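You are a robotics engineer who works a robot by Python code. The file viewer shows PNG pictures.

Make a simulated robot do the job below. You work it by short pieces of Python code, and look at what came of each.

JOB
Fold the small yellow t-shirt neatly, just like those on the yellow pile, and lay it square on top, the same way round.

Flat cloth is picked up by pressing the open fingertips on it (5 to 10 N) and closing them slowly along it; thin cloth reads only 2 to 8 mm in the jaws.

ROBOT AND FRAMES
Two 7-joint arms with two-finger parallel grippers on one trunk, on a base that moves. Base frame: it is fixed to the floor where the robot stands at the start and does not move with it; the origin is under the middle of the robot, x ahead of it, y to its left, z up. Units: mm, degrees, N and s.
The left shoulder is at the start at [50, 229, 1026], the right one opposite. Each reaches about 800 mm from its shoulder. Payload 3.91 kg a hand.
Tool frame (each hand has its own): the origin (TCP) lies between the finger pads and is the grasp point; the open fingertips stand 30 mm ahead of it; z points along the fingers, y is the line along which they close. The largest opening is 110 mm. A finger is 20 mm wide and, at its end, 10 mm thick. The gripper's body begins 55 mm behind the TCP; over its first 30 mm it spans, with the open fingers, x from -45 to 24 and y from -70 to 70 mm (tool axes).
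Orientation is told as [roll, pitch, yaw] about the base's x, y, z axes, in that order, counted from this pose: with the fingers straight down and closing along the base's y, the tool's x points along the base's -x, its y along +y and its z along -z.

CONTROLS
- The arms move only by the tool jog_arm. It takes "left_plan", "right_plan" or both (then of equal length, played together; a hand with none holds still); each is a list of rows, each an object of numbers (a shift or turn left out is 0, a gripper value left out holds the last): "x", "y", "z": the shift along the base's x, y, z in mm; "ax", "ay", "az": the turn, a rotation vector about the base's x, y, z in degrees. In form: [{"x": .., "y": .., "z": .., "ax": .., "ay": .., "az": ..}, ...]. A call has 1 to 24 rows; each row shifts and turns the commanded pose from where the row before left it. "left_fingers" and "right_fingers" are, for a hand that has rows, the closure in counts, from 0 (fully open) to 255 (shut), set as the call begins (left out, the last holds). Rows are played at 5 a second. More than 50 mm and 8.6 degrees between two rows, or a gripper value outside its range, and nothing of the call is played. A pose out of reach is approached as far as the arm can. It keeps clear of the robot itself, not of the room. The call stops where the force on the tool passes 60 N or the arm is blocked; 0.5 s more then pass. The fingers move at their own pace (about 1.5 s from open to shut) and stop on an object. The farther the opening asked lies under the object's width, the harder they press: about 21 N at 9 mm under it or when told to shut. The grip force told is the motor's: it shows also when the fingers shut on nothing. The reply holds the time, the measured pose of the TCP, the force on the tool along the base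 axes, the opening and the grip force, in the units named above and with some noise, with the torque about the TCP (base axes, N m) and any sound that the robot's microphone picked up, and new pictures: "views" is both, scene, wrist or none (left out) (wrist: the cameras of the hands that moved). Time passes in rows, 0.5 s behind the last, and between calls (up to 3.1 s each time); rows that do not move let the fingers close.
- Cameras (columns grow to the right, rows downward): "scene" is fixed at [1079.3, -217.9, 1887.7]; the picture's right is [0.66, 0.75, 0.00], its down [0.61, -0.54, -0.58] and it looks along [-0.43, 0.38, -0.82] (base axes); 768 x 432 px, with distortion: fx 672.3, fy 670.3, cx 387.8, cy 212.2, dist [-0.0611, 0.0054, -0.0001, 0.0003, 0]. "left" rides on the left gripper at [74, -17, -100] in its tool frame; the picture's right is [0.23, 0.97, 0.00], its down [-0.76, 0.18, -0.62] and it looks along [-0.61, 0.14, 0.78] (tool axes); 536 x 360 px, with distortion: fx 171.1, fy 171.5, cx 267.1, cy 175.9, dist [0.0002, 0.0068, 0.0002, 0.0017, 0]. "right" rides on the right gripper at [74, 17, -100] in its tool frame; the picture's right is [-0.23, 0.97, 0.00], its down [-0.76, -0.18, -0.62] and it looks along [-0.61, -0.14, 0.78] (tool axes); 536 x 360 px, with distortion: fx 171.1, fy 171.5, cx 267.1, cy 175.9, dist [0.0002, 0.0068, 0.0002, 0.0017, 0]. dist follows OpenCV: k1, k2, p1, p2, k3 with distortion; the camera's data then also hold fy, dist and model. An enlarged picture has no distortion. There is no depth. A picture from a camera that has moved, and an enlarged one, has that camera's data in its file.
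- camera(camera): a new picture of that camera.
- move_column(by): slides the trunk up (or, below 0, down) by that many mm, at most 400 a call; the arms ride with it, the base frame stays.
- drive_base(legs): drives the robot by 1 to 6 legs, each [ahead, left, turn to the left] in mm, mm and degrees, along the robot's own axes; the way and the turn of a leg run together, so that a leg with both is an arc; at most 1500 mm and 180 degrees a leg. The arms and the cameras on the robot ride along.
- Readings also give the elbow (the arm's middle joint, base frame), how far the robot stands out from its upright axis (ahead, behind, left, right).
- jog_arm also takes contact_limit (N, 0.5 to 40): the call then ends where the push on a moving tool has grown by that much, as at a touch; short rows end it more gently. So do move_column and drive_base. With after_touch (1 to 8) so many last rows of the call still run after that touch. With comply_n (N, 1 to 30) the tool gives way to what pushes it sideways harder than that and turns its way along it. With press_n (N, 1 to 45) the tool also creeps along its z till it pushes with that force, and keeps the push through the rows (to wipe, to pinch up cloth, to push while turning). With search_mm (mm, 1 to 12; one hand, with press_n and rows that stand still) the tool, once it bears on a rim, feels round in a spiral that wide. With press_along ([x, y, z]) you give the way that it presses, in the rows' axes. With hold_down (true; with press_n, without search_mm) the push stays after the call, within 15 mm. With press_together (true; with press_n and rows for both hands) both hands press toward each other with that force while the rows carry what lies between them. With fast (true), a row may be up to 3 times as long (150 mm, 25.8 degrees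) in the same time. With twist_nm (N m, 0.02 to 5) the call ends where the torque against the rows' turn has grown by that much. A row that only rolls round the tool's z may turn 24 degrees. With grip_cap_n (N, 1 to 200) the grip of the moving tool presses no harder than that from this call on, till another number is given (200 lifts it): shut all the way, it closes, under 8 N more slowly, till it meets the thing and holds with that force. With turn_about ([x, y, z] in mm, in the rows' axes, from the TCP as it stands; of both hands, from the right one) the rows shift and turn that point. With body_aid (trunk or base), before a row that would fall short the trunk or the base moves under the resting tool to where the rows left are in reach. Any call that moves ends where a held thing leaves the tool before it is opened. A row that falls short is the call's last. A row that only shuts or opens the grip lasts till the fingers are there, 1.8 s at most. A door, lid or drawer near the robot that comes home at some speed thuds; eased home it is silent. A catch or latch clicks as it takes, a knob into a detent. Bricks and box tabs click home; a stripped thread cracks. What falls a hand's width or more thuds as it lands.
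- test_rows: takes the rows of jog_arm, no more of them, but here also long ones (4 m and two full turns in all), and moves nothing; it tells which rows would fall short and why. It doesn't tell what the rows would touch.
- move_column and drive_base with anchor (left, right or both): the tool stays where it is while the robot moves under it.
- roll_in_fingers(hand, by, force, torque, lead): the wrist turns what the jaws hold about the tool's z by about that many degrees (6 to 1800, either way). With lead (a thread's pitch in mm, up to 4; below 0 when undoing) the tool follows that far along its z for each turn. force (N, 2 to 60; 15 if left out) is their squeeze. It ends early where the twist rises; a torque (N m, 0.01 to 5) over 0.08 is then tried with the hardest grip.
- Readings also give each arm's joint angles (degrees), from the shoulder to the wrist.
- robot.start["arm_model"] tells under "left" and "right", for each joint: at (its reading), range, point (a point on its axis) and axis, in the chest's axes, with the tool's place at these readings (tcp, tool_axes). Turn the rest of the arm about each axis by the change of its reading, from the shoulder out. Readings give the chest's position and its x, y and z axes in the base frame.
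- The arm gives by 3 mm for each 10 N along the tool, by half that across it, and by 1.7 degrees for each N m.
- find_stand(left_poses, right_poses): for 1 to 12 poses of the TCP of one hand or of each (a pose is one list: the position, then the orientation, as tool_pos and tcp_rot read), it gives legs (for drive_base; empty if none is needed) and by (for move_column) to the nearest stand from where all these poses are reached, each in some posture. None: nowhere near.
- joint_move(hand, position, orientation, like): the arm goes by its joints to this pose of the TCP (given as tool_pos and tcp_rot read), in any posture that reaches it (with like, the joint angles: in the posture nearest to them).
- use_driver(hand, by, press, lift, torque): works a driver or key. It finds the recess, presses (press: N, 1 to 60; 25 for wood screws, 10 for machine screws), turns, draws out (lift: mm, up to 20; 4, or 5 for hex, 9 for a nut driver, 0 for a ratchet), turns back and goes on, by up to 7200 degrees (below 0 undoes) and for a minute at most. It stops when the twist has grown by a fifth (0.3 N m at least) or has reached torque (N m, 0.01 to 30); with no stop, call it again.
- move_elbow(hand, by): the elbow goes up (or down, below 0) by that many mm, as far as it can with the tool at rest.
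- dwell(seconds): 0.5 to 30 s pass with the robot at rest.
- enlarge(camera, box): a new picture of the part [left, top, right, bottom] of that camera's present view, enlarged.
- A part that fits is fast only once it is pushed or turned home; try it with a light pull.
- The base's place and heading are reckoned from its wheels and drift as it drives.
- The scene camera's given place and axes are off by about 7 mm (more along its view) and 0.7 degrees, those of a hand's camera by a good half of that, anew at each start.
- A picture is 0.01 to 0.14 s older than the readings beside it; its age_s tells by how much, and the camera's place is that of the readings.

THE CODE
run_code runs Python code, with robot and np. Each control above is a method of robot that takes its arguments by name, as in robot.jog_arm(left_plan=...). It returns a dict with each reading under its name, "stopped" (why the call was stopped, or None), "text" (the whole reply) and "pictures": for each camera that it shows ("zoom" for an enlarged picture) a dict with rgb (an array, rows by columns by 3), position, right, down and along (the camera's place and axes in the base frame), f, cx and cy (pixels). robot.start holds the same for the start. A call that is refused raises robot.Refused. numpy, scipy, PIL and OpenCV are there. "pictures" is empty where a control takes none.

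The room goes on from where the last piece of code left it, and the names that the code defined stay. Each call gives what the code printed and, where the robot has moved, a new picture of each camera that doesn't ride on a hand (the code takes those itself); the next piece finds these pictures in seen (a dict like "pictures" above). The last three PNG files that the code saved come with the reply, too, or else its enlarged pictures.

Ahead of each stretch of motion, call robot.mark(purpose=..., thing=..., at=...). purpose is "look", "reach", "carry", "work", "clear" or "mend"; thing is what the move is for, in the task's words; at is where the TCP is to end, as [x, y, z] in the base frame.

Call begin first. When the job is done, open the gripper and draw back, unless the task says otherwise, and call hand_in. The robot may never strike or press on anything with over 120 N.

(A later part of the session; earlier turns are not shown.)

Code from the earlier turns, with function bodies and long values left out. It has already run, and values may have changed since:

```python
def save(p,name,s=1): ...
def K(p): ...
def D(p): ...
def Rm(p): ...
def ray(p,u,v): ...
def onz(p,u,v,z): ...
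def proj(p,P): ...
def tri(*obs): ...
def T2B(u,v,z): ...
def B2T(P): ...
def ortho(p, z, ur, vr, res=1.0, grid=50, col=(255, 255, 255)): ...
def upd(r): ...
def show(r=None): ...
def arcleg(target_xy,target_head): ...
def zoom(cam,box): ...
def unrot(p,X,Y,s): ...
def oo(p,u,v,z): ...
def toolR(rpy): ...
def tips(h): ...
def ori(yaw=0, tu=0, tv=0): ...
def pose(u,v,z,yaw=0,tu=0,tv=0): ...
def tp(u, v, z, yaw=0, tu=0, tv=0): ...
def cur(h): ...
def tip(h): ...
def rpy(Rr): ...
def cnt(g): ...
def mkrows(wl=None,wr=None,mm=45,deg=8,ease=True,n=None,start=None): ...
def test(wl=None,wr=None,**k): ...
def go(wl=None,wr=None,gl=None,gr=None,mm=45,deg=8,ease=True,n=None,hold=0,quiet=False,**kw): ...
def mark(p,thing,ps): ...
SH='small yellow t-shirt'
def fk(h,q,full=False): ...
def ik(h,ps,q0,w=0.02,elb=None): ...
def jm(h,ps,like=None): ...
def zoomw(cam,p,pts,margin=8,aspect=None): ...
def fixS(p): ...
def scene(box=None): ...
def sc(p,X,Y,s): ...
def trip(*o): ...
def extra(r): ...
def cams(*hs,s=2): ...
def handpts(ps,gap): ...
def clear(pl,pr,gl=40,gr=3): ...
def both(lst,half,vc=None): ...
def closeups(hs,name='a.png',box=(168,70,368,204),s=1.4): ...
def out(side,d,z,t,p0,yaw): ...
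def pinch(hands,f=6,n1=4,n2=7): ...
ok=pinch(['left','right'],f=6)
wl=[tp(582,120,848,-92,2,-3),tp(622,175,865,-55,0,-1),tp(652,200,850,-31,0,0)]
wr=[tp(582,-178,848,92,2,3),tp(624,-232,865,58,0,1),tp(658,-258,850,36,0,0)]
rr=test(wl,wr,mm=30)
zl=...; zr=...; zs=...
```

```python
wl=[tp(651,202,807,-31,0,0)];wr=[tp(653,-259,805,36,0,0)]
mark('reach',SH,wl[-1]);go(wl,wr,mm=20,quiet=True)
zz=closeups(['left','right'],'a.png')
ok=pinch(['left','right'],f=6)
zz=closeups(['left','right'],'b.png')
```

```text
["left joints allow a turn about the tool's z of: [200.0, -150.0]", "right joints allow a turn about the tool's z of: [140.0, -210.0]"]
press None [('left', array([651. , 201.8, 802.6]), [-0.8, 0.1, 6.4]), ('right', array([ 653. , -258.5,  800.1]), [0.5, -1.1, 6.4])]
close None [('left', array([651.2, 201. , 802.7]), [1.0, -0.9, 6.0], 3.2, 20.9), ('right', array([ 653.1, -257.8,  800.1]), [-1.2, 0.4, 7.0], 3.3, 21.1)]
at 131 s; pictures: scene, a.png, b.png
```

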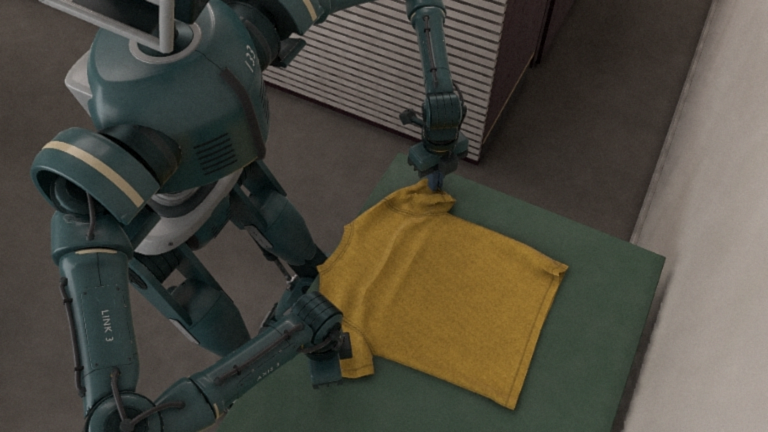

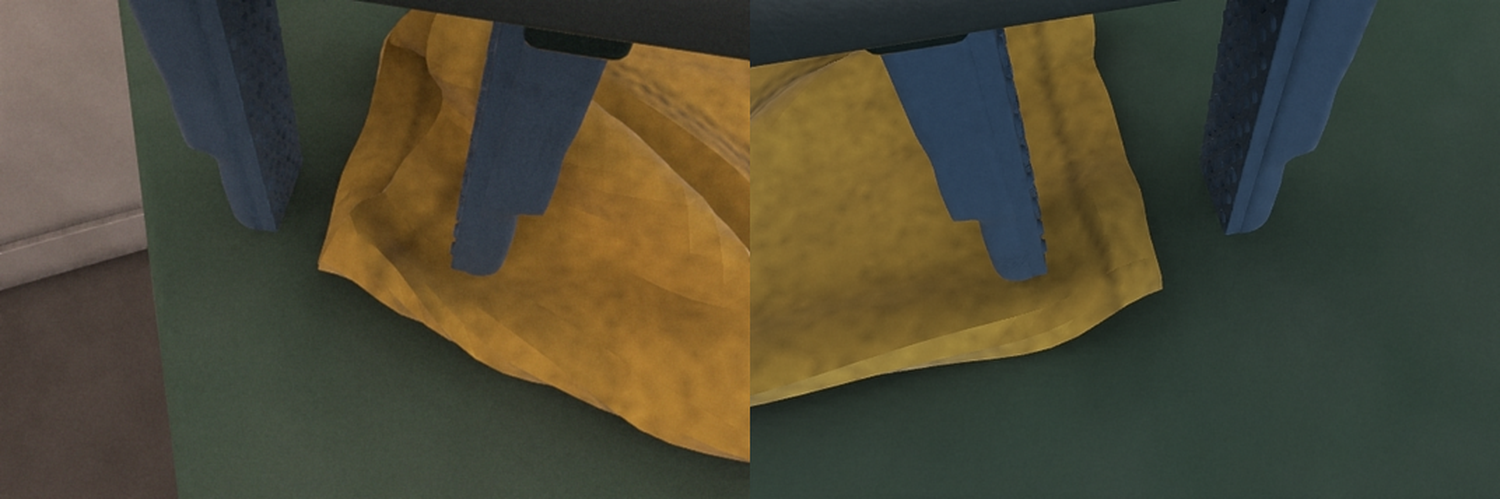

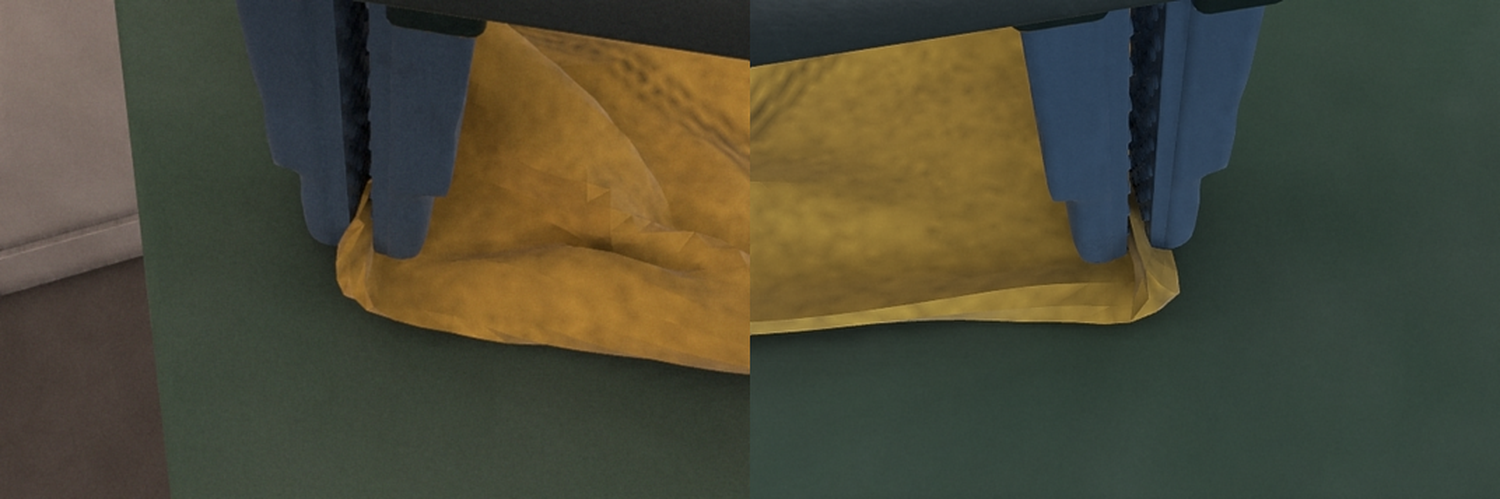

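```python
wl=[tp(646,182,835,-25,0,0),tp(645,130,880,-12,0,3),tp(647,60,892,5,0,7),tp(649,-5,866,20,0,11),tp(650,-42,826,28,0,14)]
pr=tp(646,-249,808,36,0,6)
wr=[pr]*5
print(clear(wl[-1],pr,3,3))
rr=test(wl,wr,mm=22)
if 'every row' in rr['text'] and clear(wl[-1],pr,3,3)>20:
    mark('work',SH,wl[-1]);go(wl,wr,mm=22)
    zs=scene([250,160,640,432]);save(ortho(zs,806,(500,1040),(-330,250),0.5),'o.png')
    L,R=cams('left','right')
```

```text
63.705451813999446
16 rows: every row is in reach
["left joints allow a turn about the tool's z of: [290.0, -60.0]", "right joints allow a turn about the tool's z of: [140.0, -210.0]"]
stopped: None t 134.9 {}
left T [650.1 -48.5 852.3] rot [12.3, -6.0, 48.7] F [0.2, 0.2, -0.2] gap 3.2 gf 21.2 elb [ 633.  205. 1065.] q [  70.   14.  -94.  102.   69. -100.  118.]
right T [ 645.7 -252.7  835.7] rot [4.5, -3.2, 57.0] F [0.2, 0.1, -0.1] gap 3.3 gf 20.9 elb [ 538. -539. 1106.] q [ 72.  52. -99. 121.  69. -70.  35.]
at 135 s; pictures: scene, o.png, l.png, r.png
```

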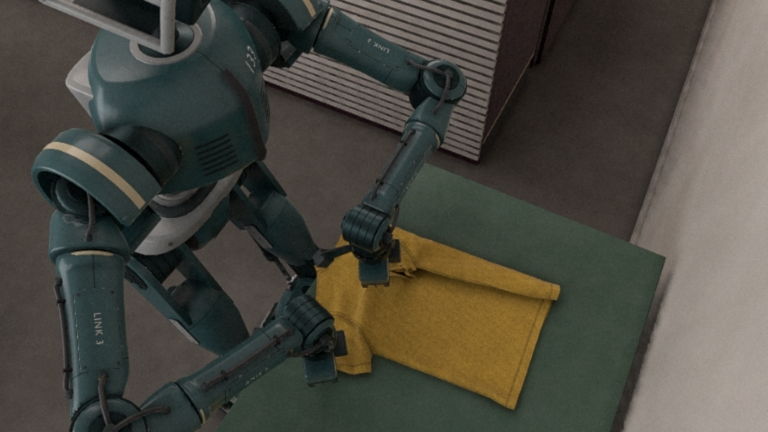

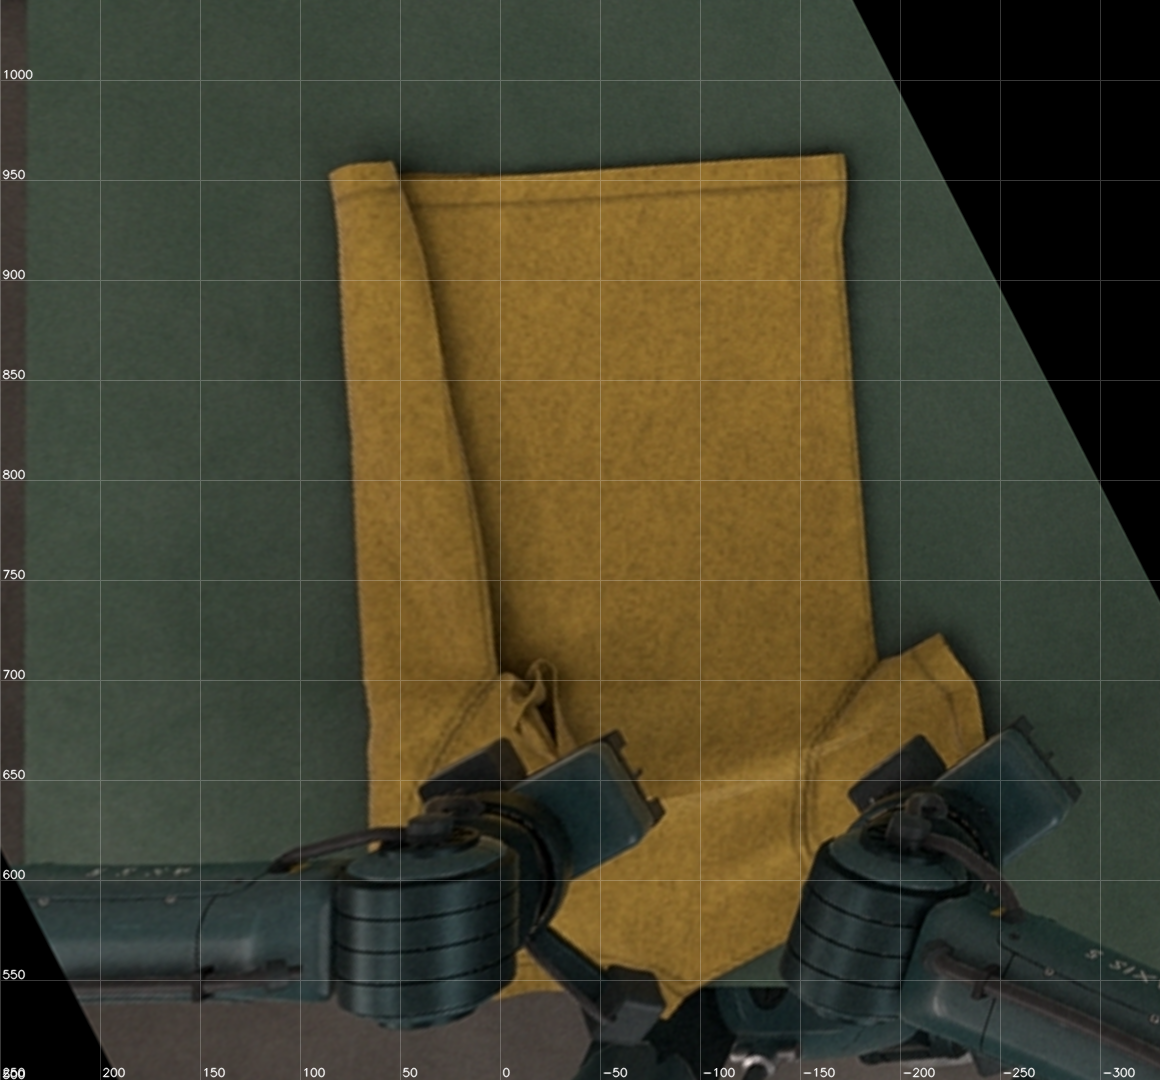

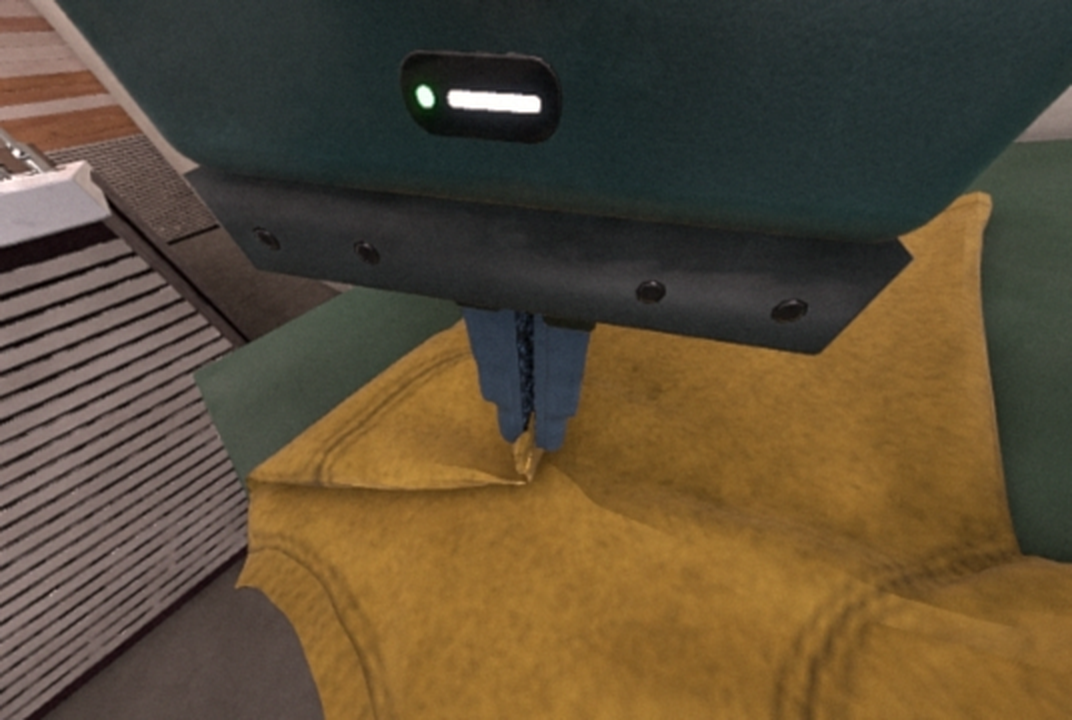

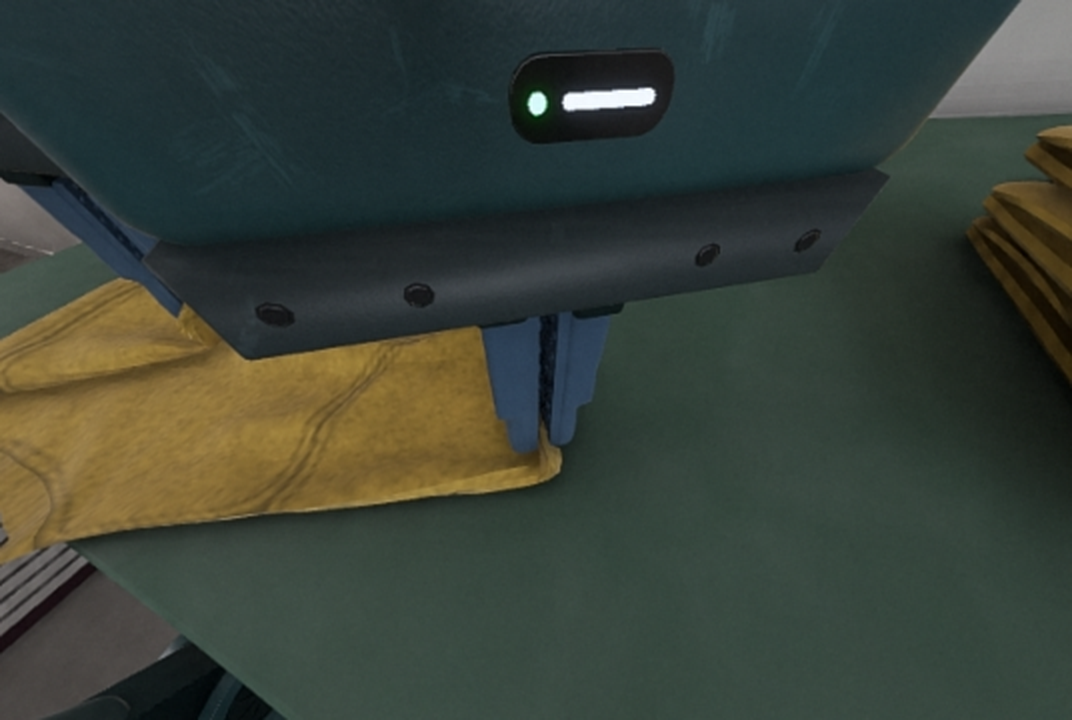

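```python
zl=zoom('left',[250,20,470,180]);save(np.rot90(zl['rgb'],2),'a.png',2)
save(np.hstack([ortho(L,805,(500,740),(-200,120),0.45),ortho(R,805,(500,740),(-300,20),0.45)]),'o.png')
```

```text
at 135 s; pictures: a.png, o.png
```

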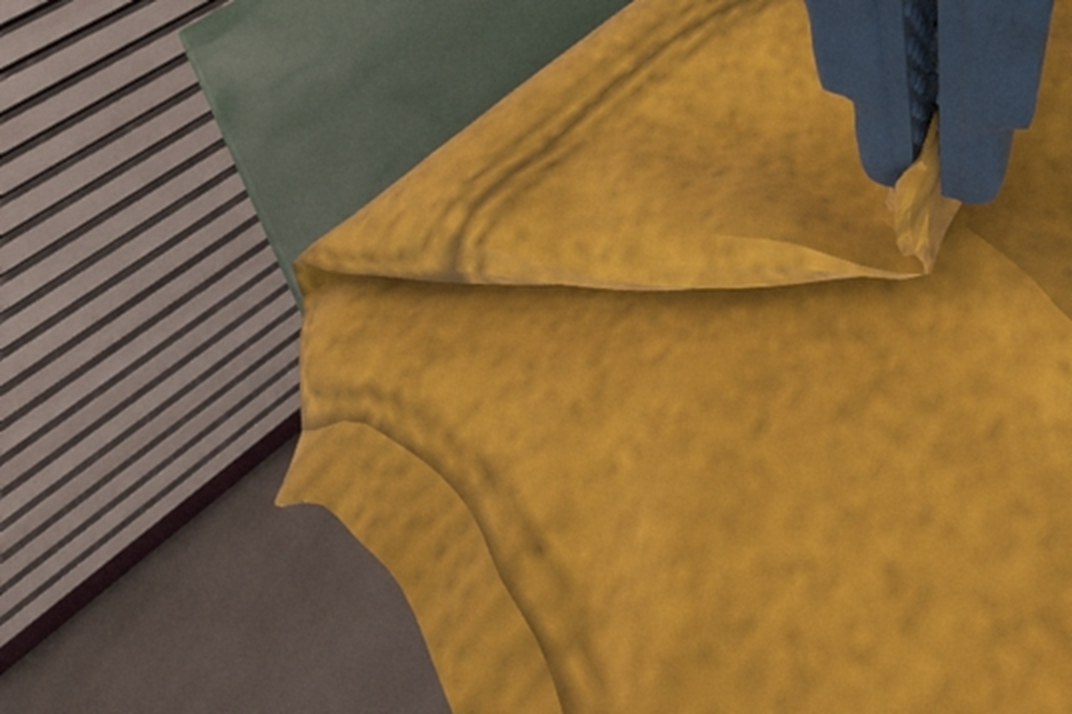

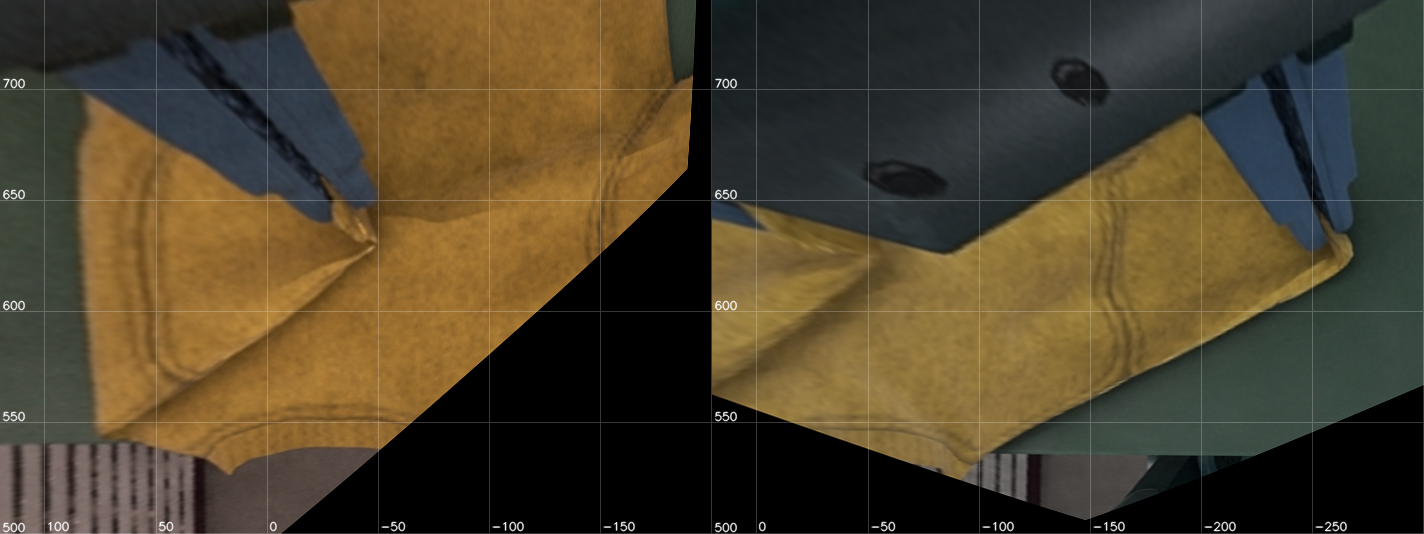

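```python
mark('work',SH,tp(653,-51,814))
go([tp(653,-51,814,28,0,16)],None,mm=8,quiet=True)
mark('clear',SH,tp(700,190,930))
go([tp(656,-58,816,28,0,16)],None,gl=22,n=2,ease=False,quiet=True)
go([tp(658,-55,860,26,0,10),tp(680,50,915,15,3,0),tp(720,190,940,0,8,-10)],None,gl=38,mm=40)
zs=scene([250,160,640,432]);save(ortho(zs,808,(500,1040),(-330,250),0.5),'o.png');save(zs,'b.png',1.8)
```

```text
["left joints allow a turn about the tool's z of: [290.0, -60.0]"]
["left joints allow a turn about the tool's z of: [290.0, -60.0]"]
["left joints allow a turn about the tool's z of: [220.0, -120.0]"]
stopped: None t 139.7 {}
left T [716.  195.6 969.3] rot [-10.3, -7.9, 21.6] F [0.4, -0.4, -0.2] gap 38.2 gf 0.1 elb [ 472.  436. 1141.] q [ 72.  69. -73. 117.  86. -80.  47.]
right T [ 645.7 -252.8  835.6] rot [4.5, -3.2, 57.0] F [0.1, 0.1, -0.1] gap 3.3 gf 20.6 elb [ 538. -539. 1107.] q [ 72.  52. -99. 120.  69. -70.  35.]
at 140 s; pictures: scene, o.png, b.png
```

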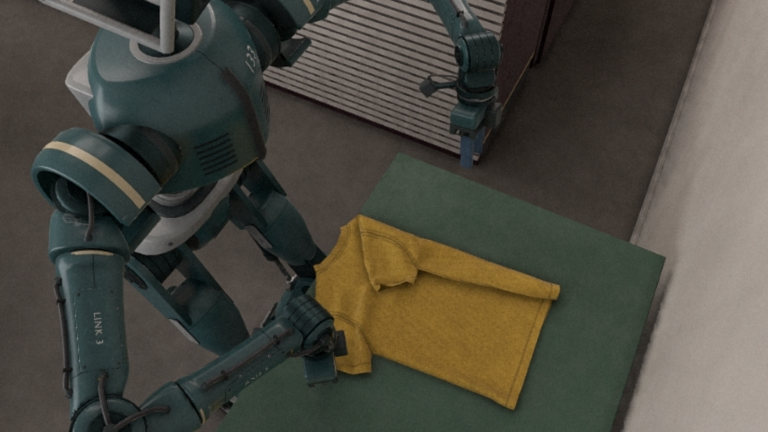

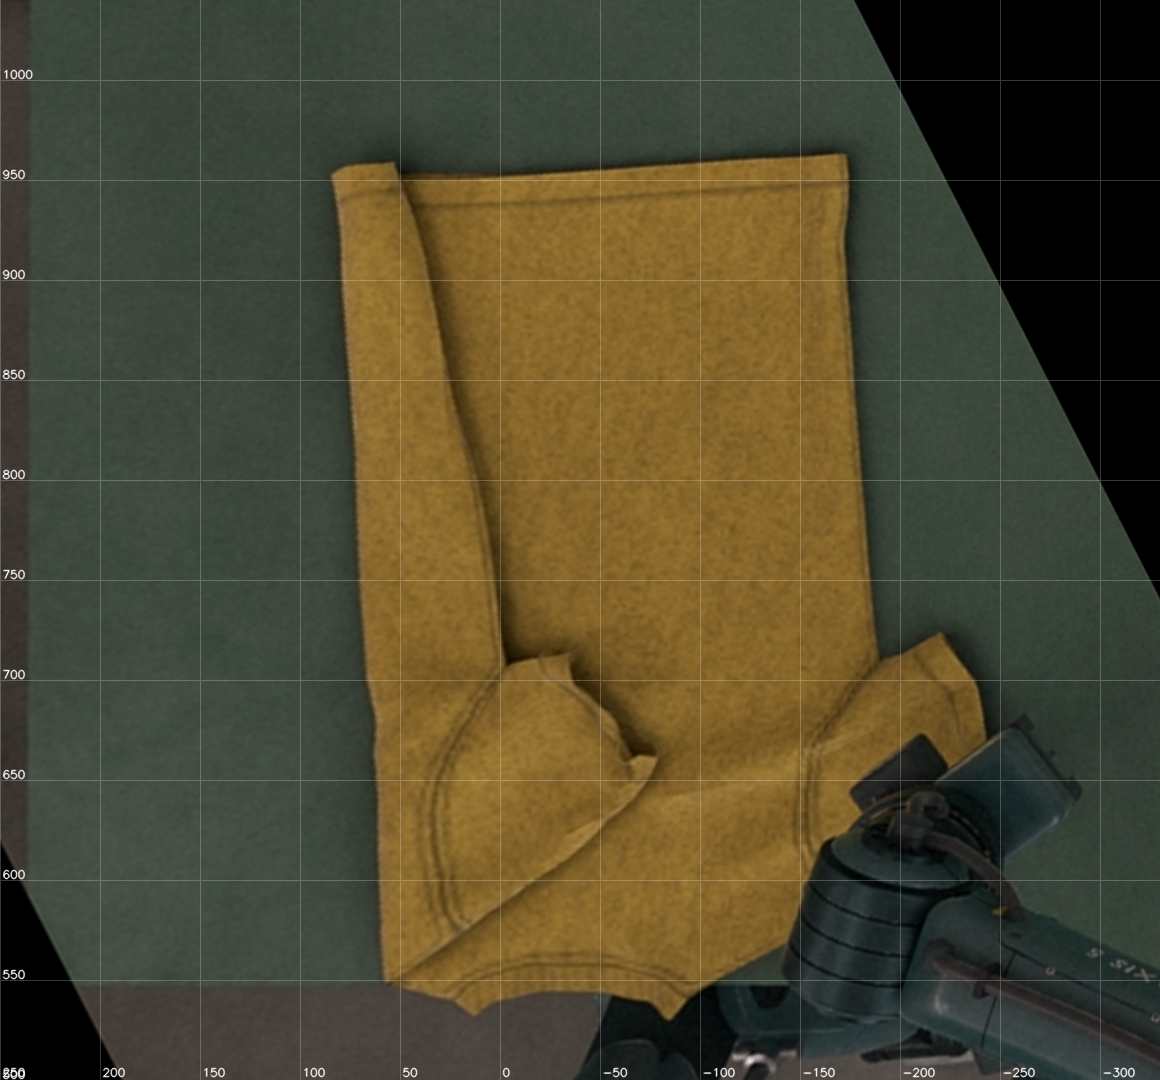

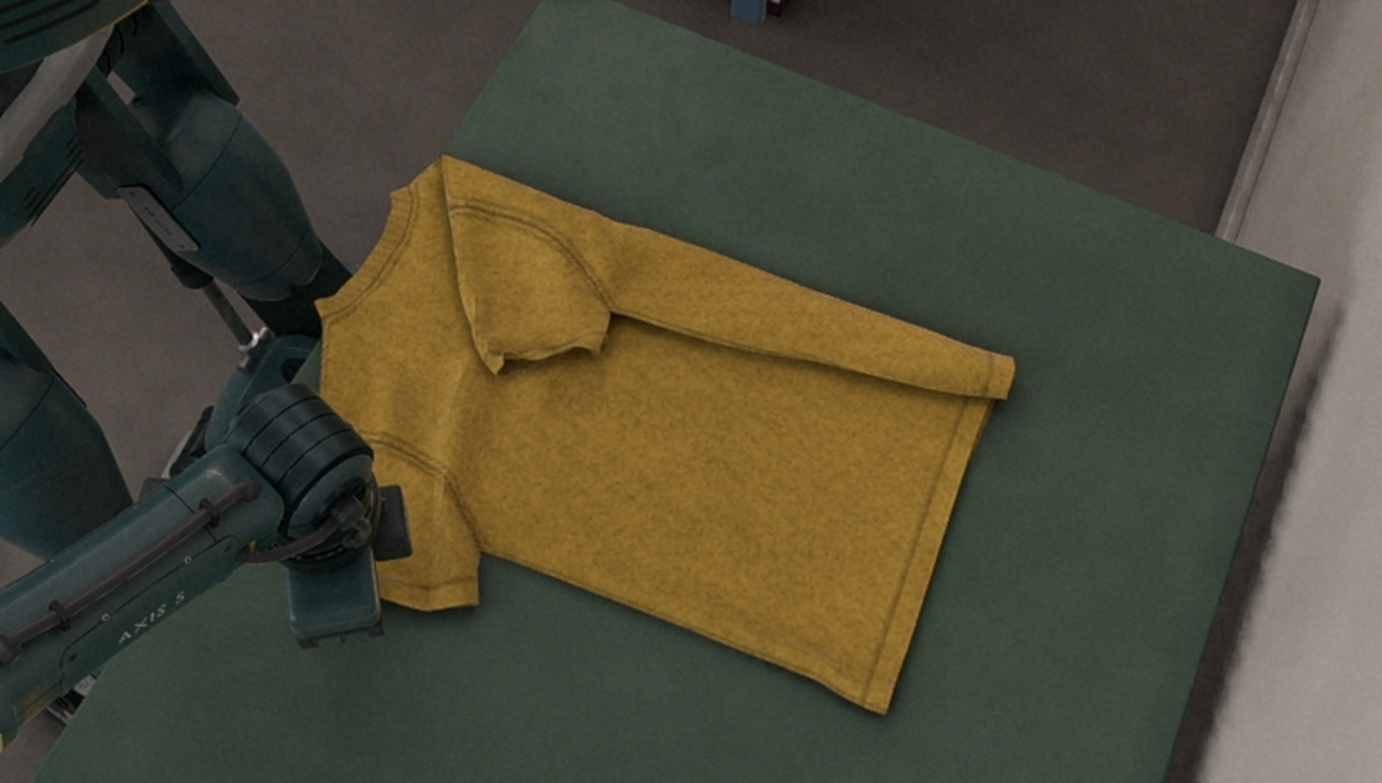

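```python
wr=[tp(643,-238,835,30,0,0),tp(638,-188,878,17,0,-3),tp(632,-120,890,0,0,-7),tp(627,-56,866,-15,0,-11),tp(624,-18,830,-24,0,-14)]
print(clear(cur('left'),wr[-1],38,3))
rr=test(None,wr,mm=22)
if 'every row' in rr['text']:
    mark('work',SH,wr[-1]);go(None,wr,mm=22)
    zs=scene([250,160,640,432]);save(ortho(zs,808,(500,1040),(-330,250),0.5),'o.png')
    L,R=cams('left','right')
```

```text
80.39643986946335
15 rows: every row is in reach
["right joints allow a turn about the tool's z of: [60.0, -290.0]"]
stopped: None t 143.2 {}
left T [716.  196.  969.4] rot [-10.3, -7.9, 21.8] F [0.0, -0.4, 0.0] gap 38.2 gf 0.1 elb [ 472.  437. 1141.] q [ 72.  69. -73. 117.  86. -80.  47.]
right T [624.4 -10.  858.9] rot [-12.7, -5.9, -2.0] F [0.3, -0.1, 0.0] gap 3.2 gf 20.8 elb [ 638. -263. 1080.] q [ 73.  -4. -98.  90.  74. -98. 120.]
at 143 s; pictures: scene, o.png, l.png, r.png
```

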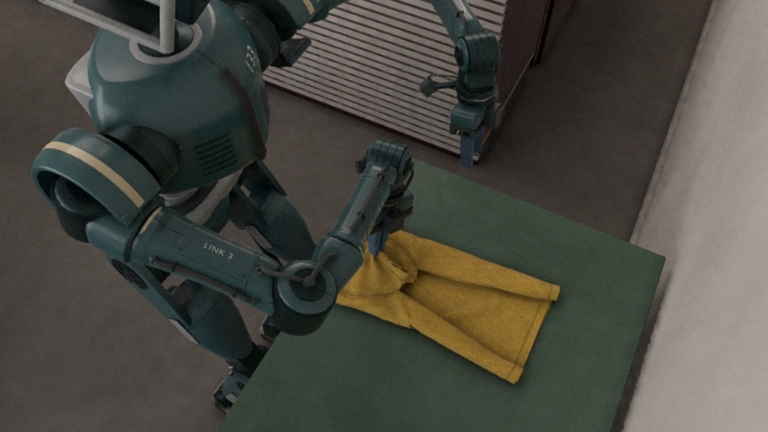

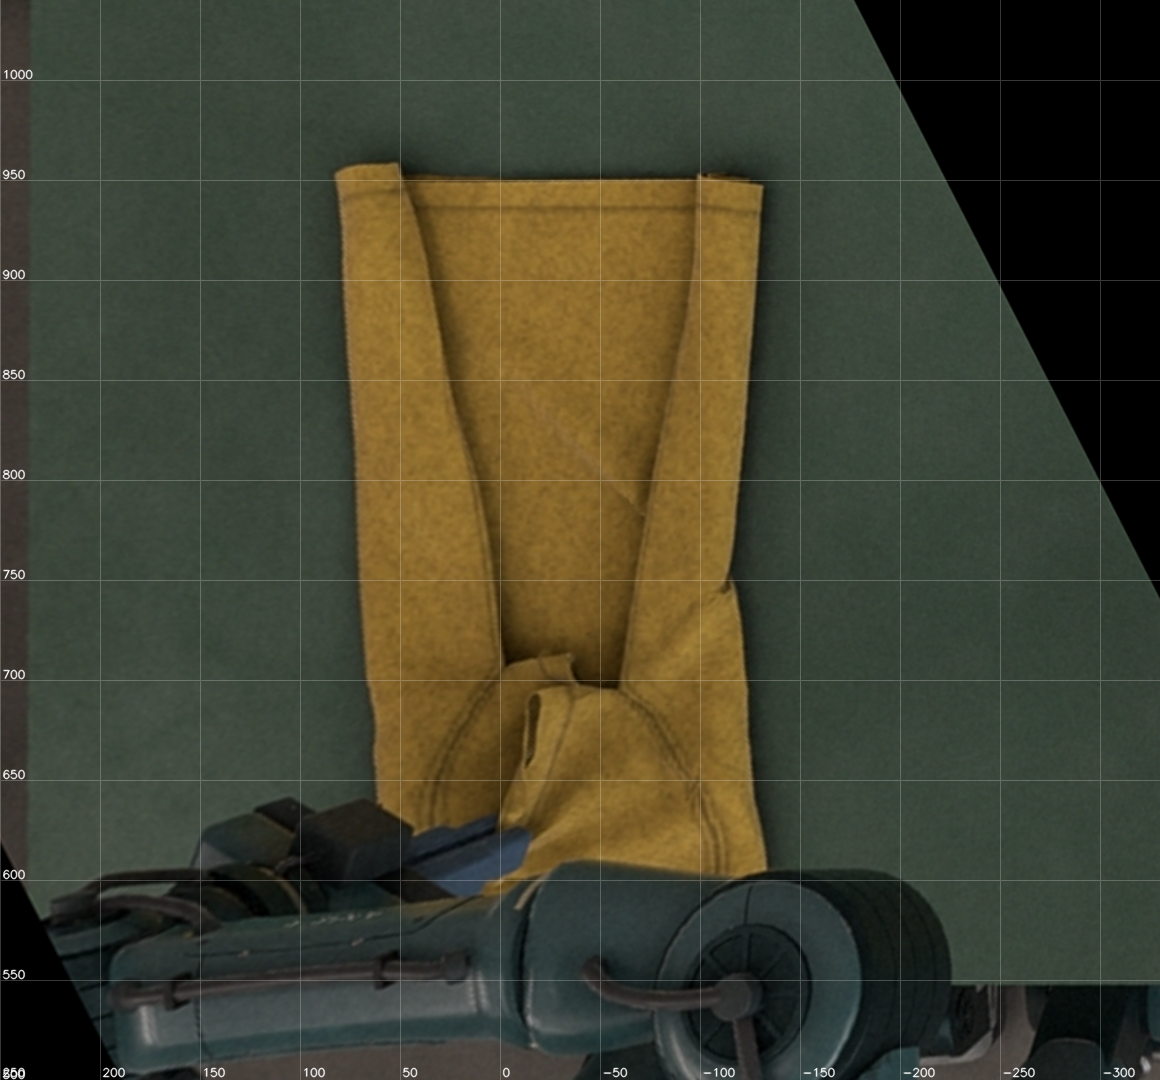

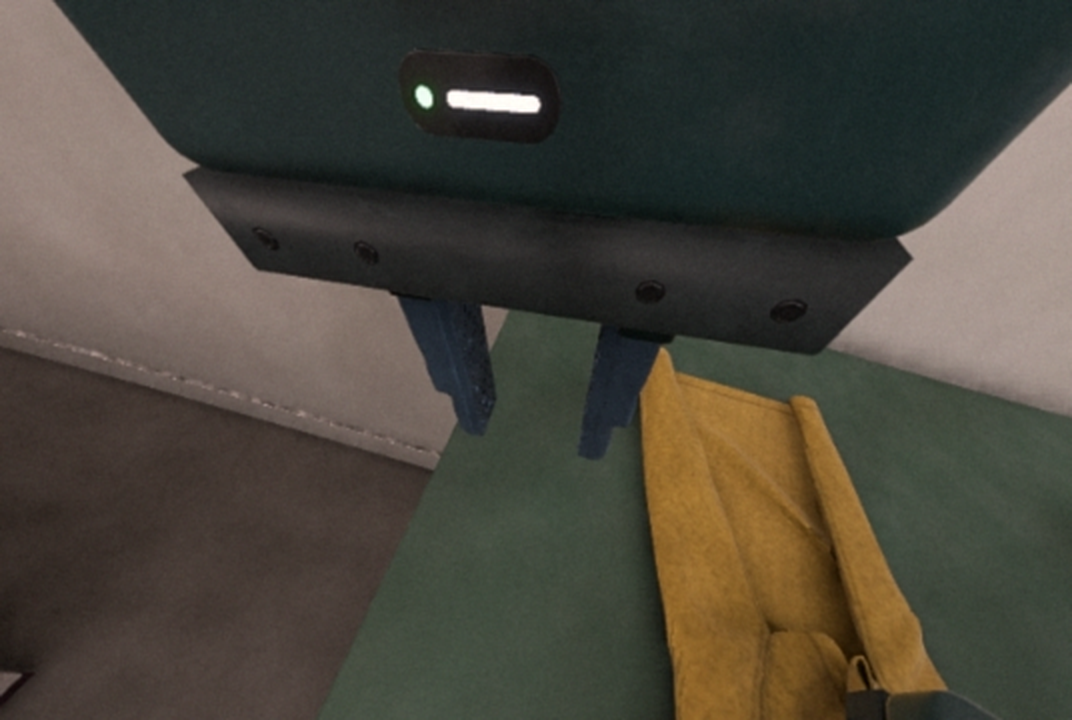

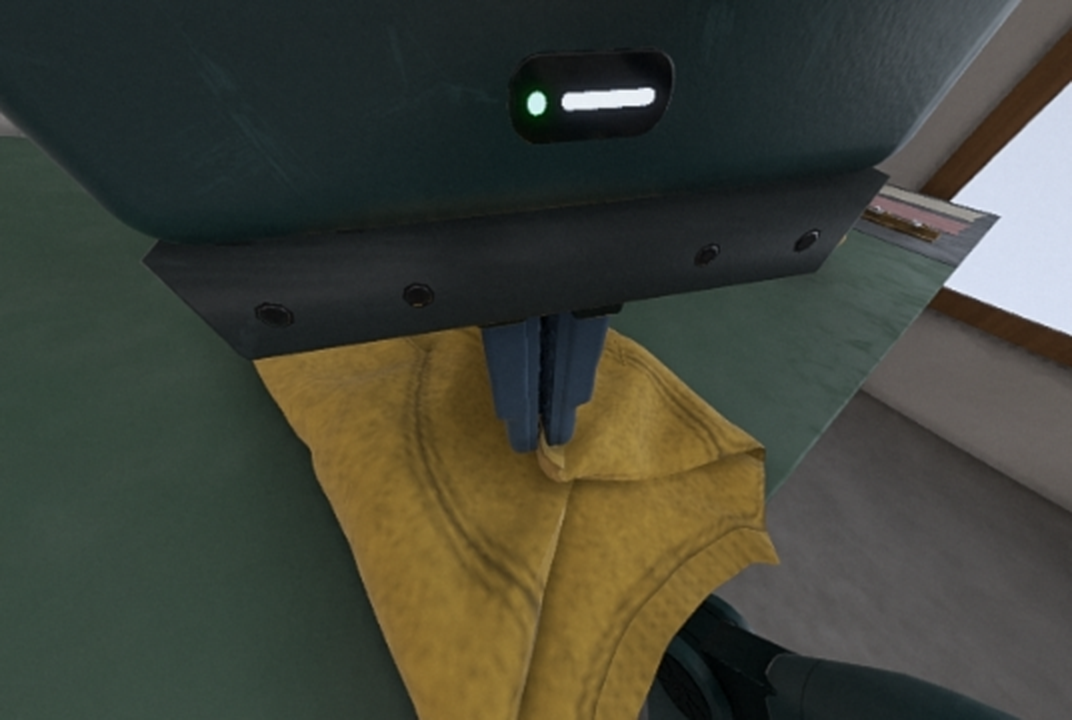

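```python
mark('work',SH,tp(637,1,820))
go(None,[tp(632,-6,828,-26,0,-15),tp(637,1,820,-28,0,-16)],mm=8,quiet=True)
zs=scene([250,160,640,432]);save(ortho(zs,808,(500,1040),(-330,250),0.5),'o.png')
R,=cams('right');save(ortho(R,812,(500,740),(-200,120),0.4),'b.png')
```

```text
["right joints allow a turn about the tool's z of: [60.0, -290.0]"]
at 145 s; pictures: scene, o.png, r.png, b.png
```

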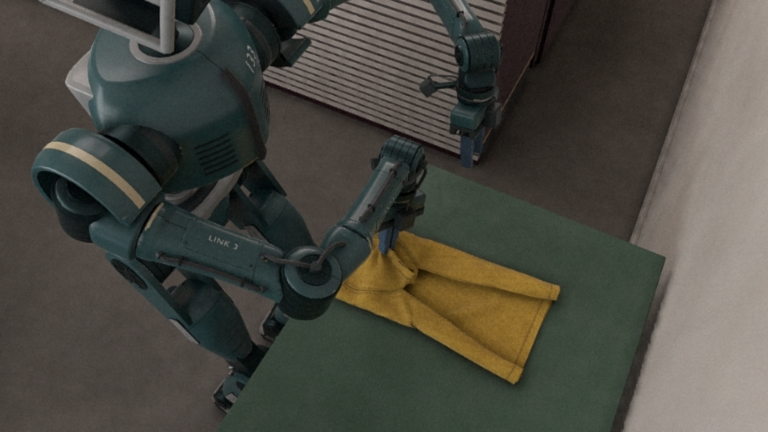

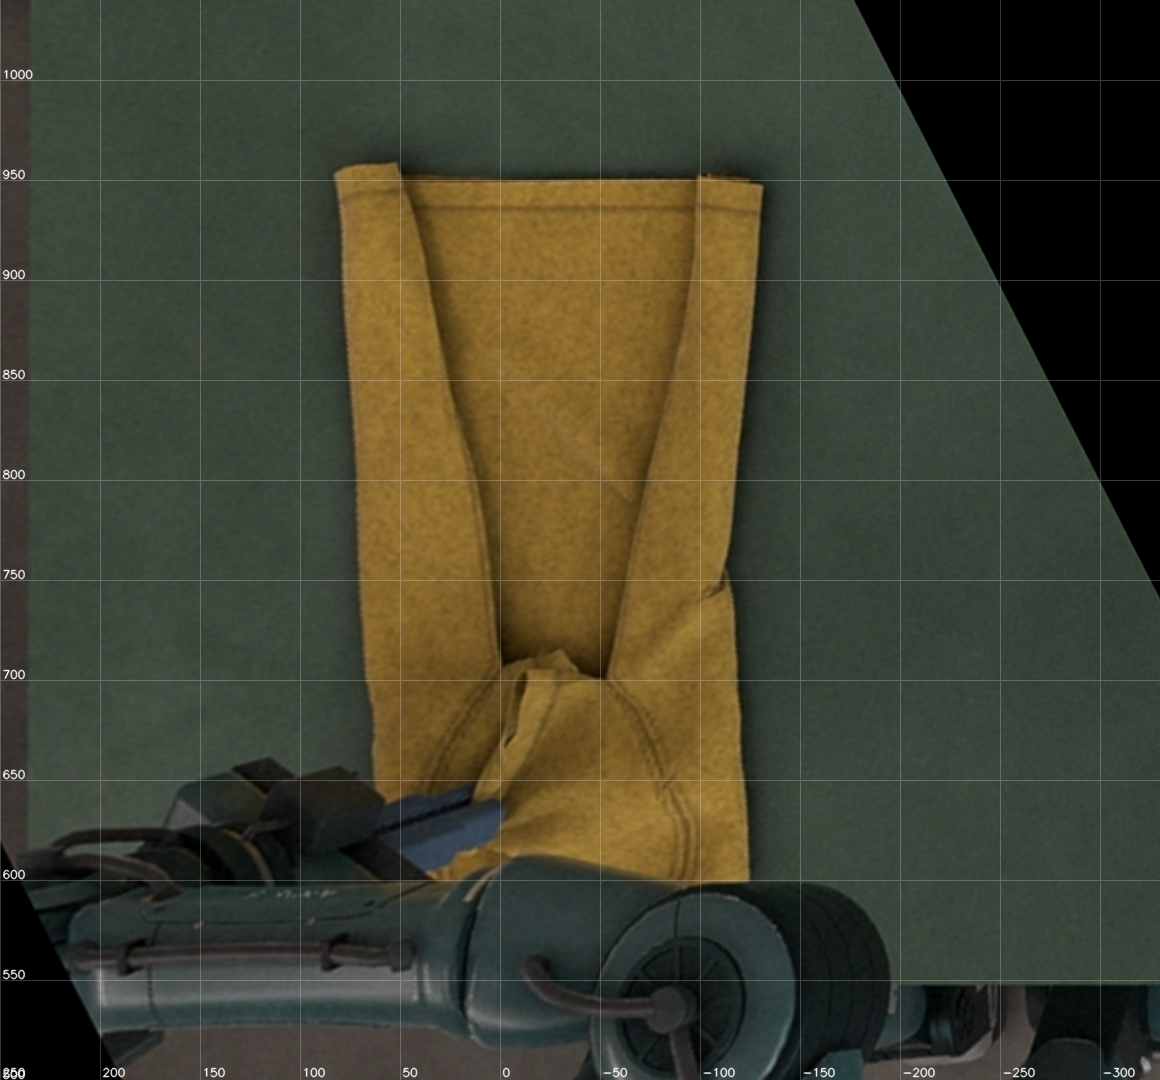

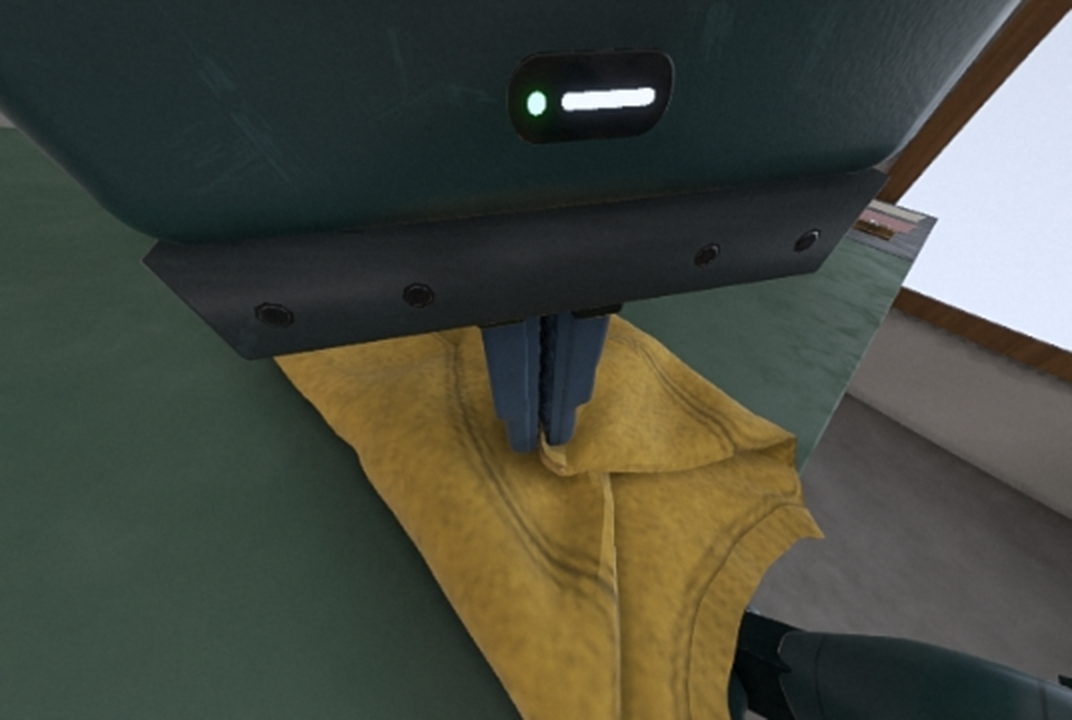

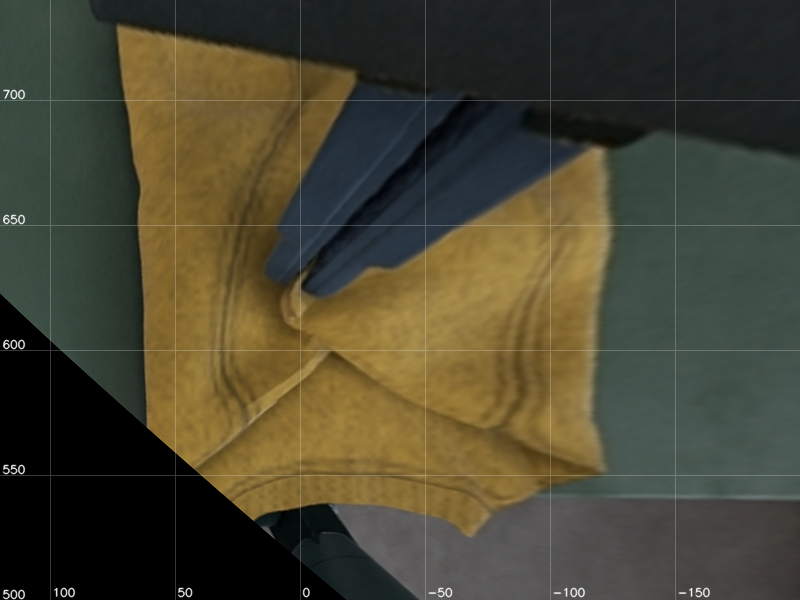

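```python
mark('clear',SH,tp(640,11,823))
go(None,[tp(638,5,820,-28,0,-16)],n=1,quiet=True)
go(None,[tp(641,12,823,-28,0,-16)],gr=22,n=2,ease=False,quiet=True)
wr=[tp(645,10,868,-25,0,-10),tp(790,-70,900,-10,14,0),tp(925,-112,862,0,24,0)]
wl=[tp(740,190,940,-5,9,-10),tp(830,165,925,-25,14,-14),tp(915,130,890,-45,18,-18)]
rr=test(wl,wr,mm=40)
mark('reach',SH,wr[-1]);go(wl,wr,gr=30,gl=44,mm=40)
zs=scene([250,160,640,432]);save(ortho(zs,808,(500,1040),(-330,250),0.5),'o.png')
L,R=cams('left','right')
```

```text
["right joints allow a turn about the tool's z of: [60.0, -290.0]"]
["right joints allow a turn about the tool's z of: [60.0, -290.0]"]
11 rows: every row is in reach
["left joints allow a turn about the tool's z of: [150.0, -190.0]", "right joints allow a turn about the tool's z of: [150.0, -230.0]"]
stopped: None t 148.7 {}
left T [904.8 138.3 917.3] rot [0.0, -25.4, -23.9] F [-0.1, -0.1, -0.2] gap 44.2 gf 0.1 elb [ 584.  340. 1101.] q [ 71.  41. -75.  74.  82. -64. -14.]
right T [ 913.6 -111.5  889.8] rot [-0.2, -23.9, 21.6] F [0.0, 0.2, -0.1] gap 30.2 gf 0.0 elb [ 649. -340. 1117.] q [ 80.  10. -94.  64.  62. -67.  60.]
at 149 s; pictures: scene, o.png, l.png, r.png
```

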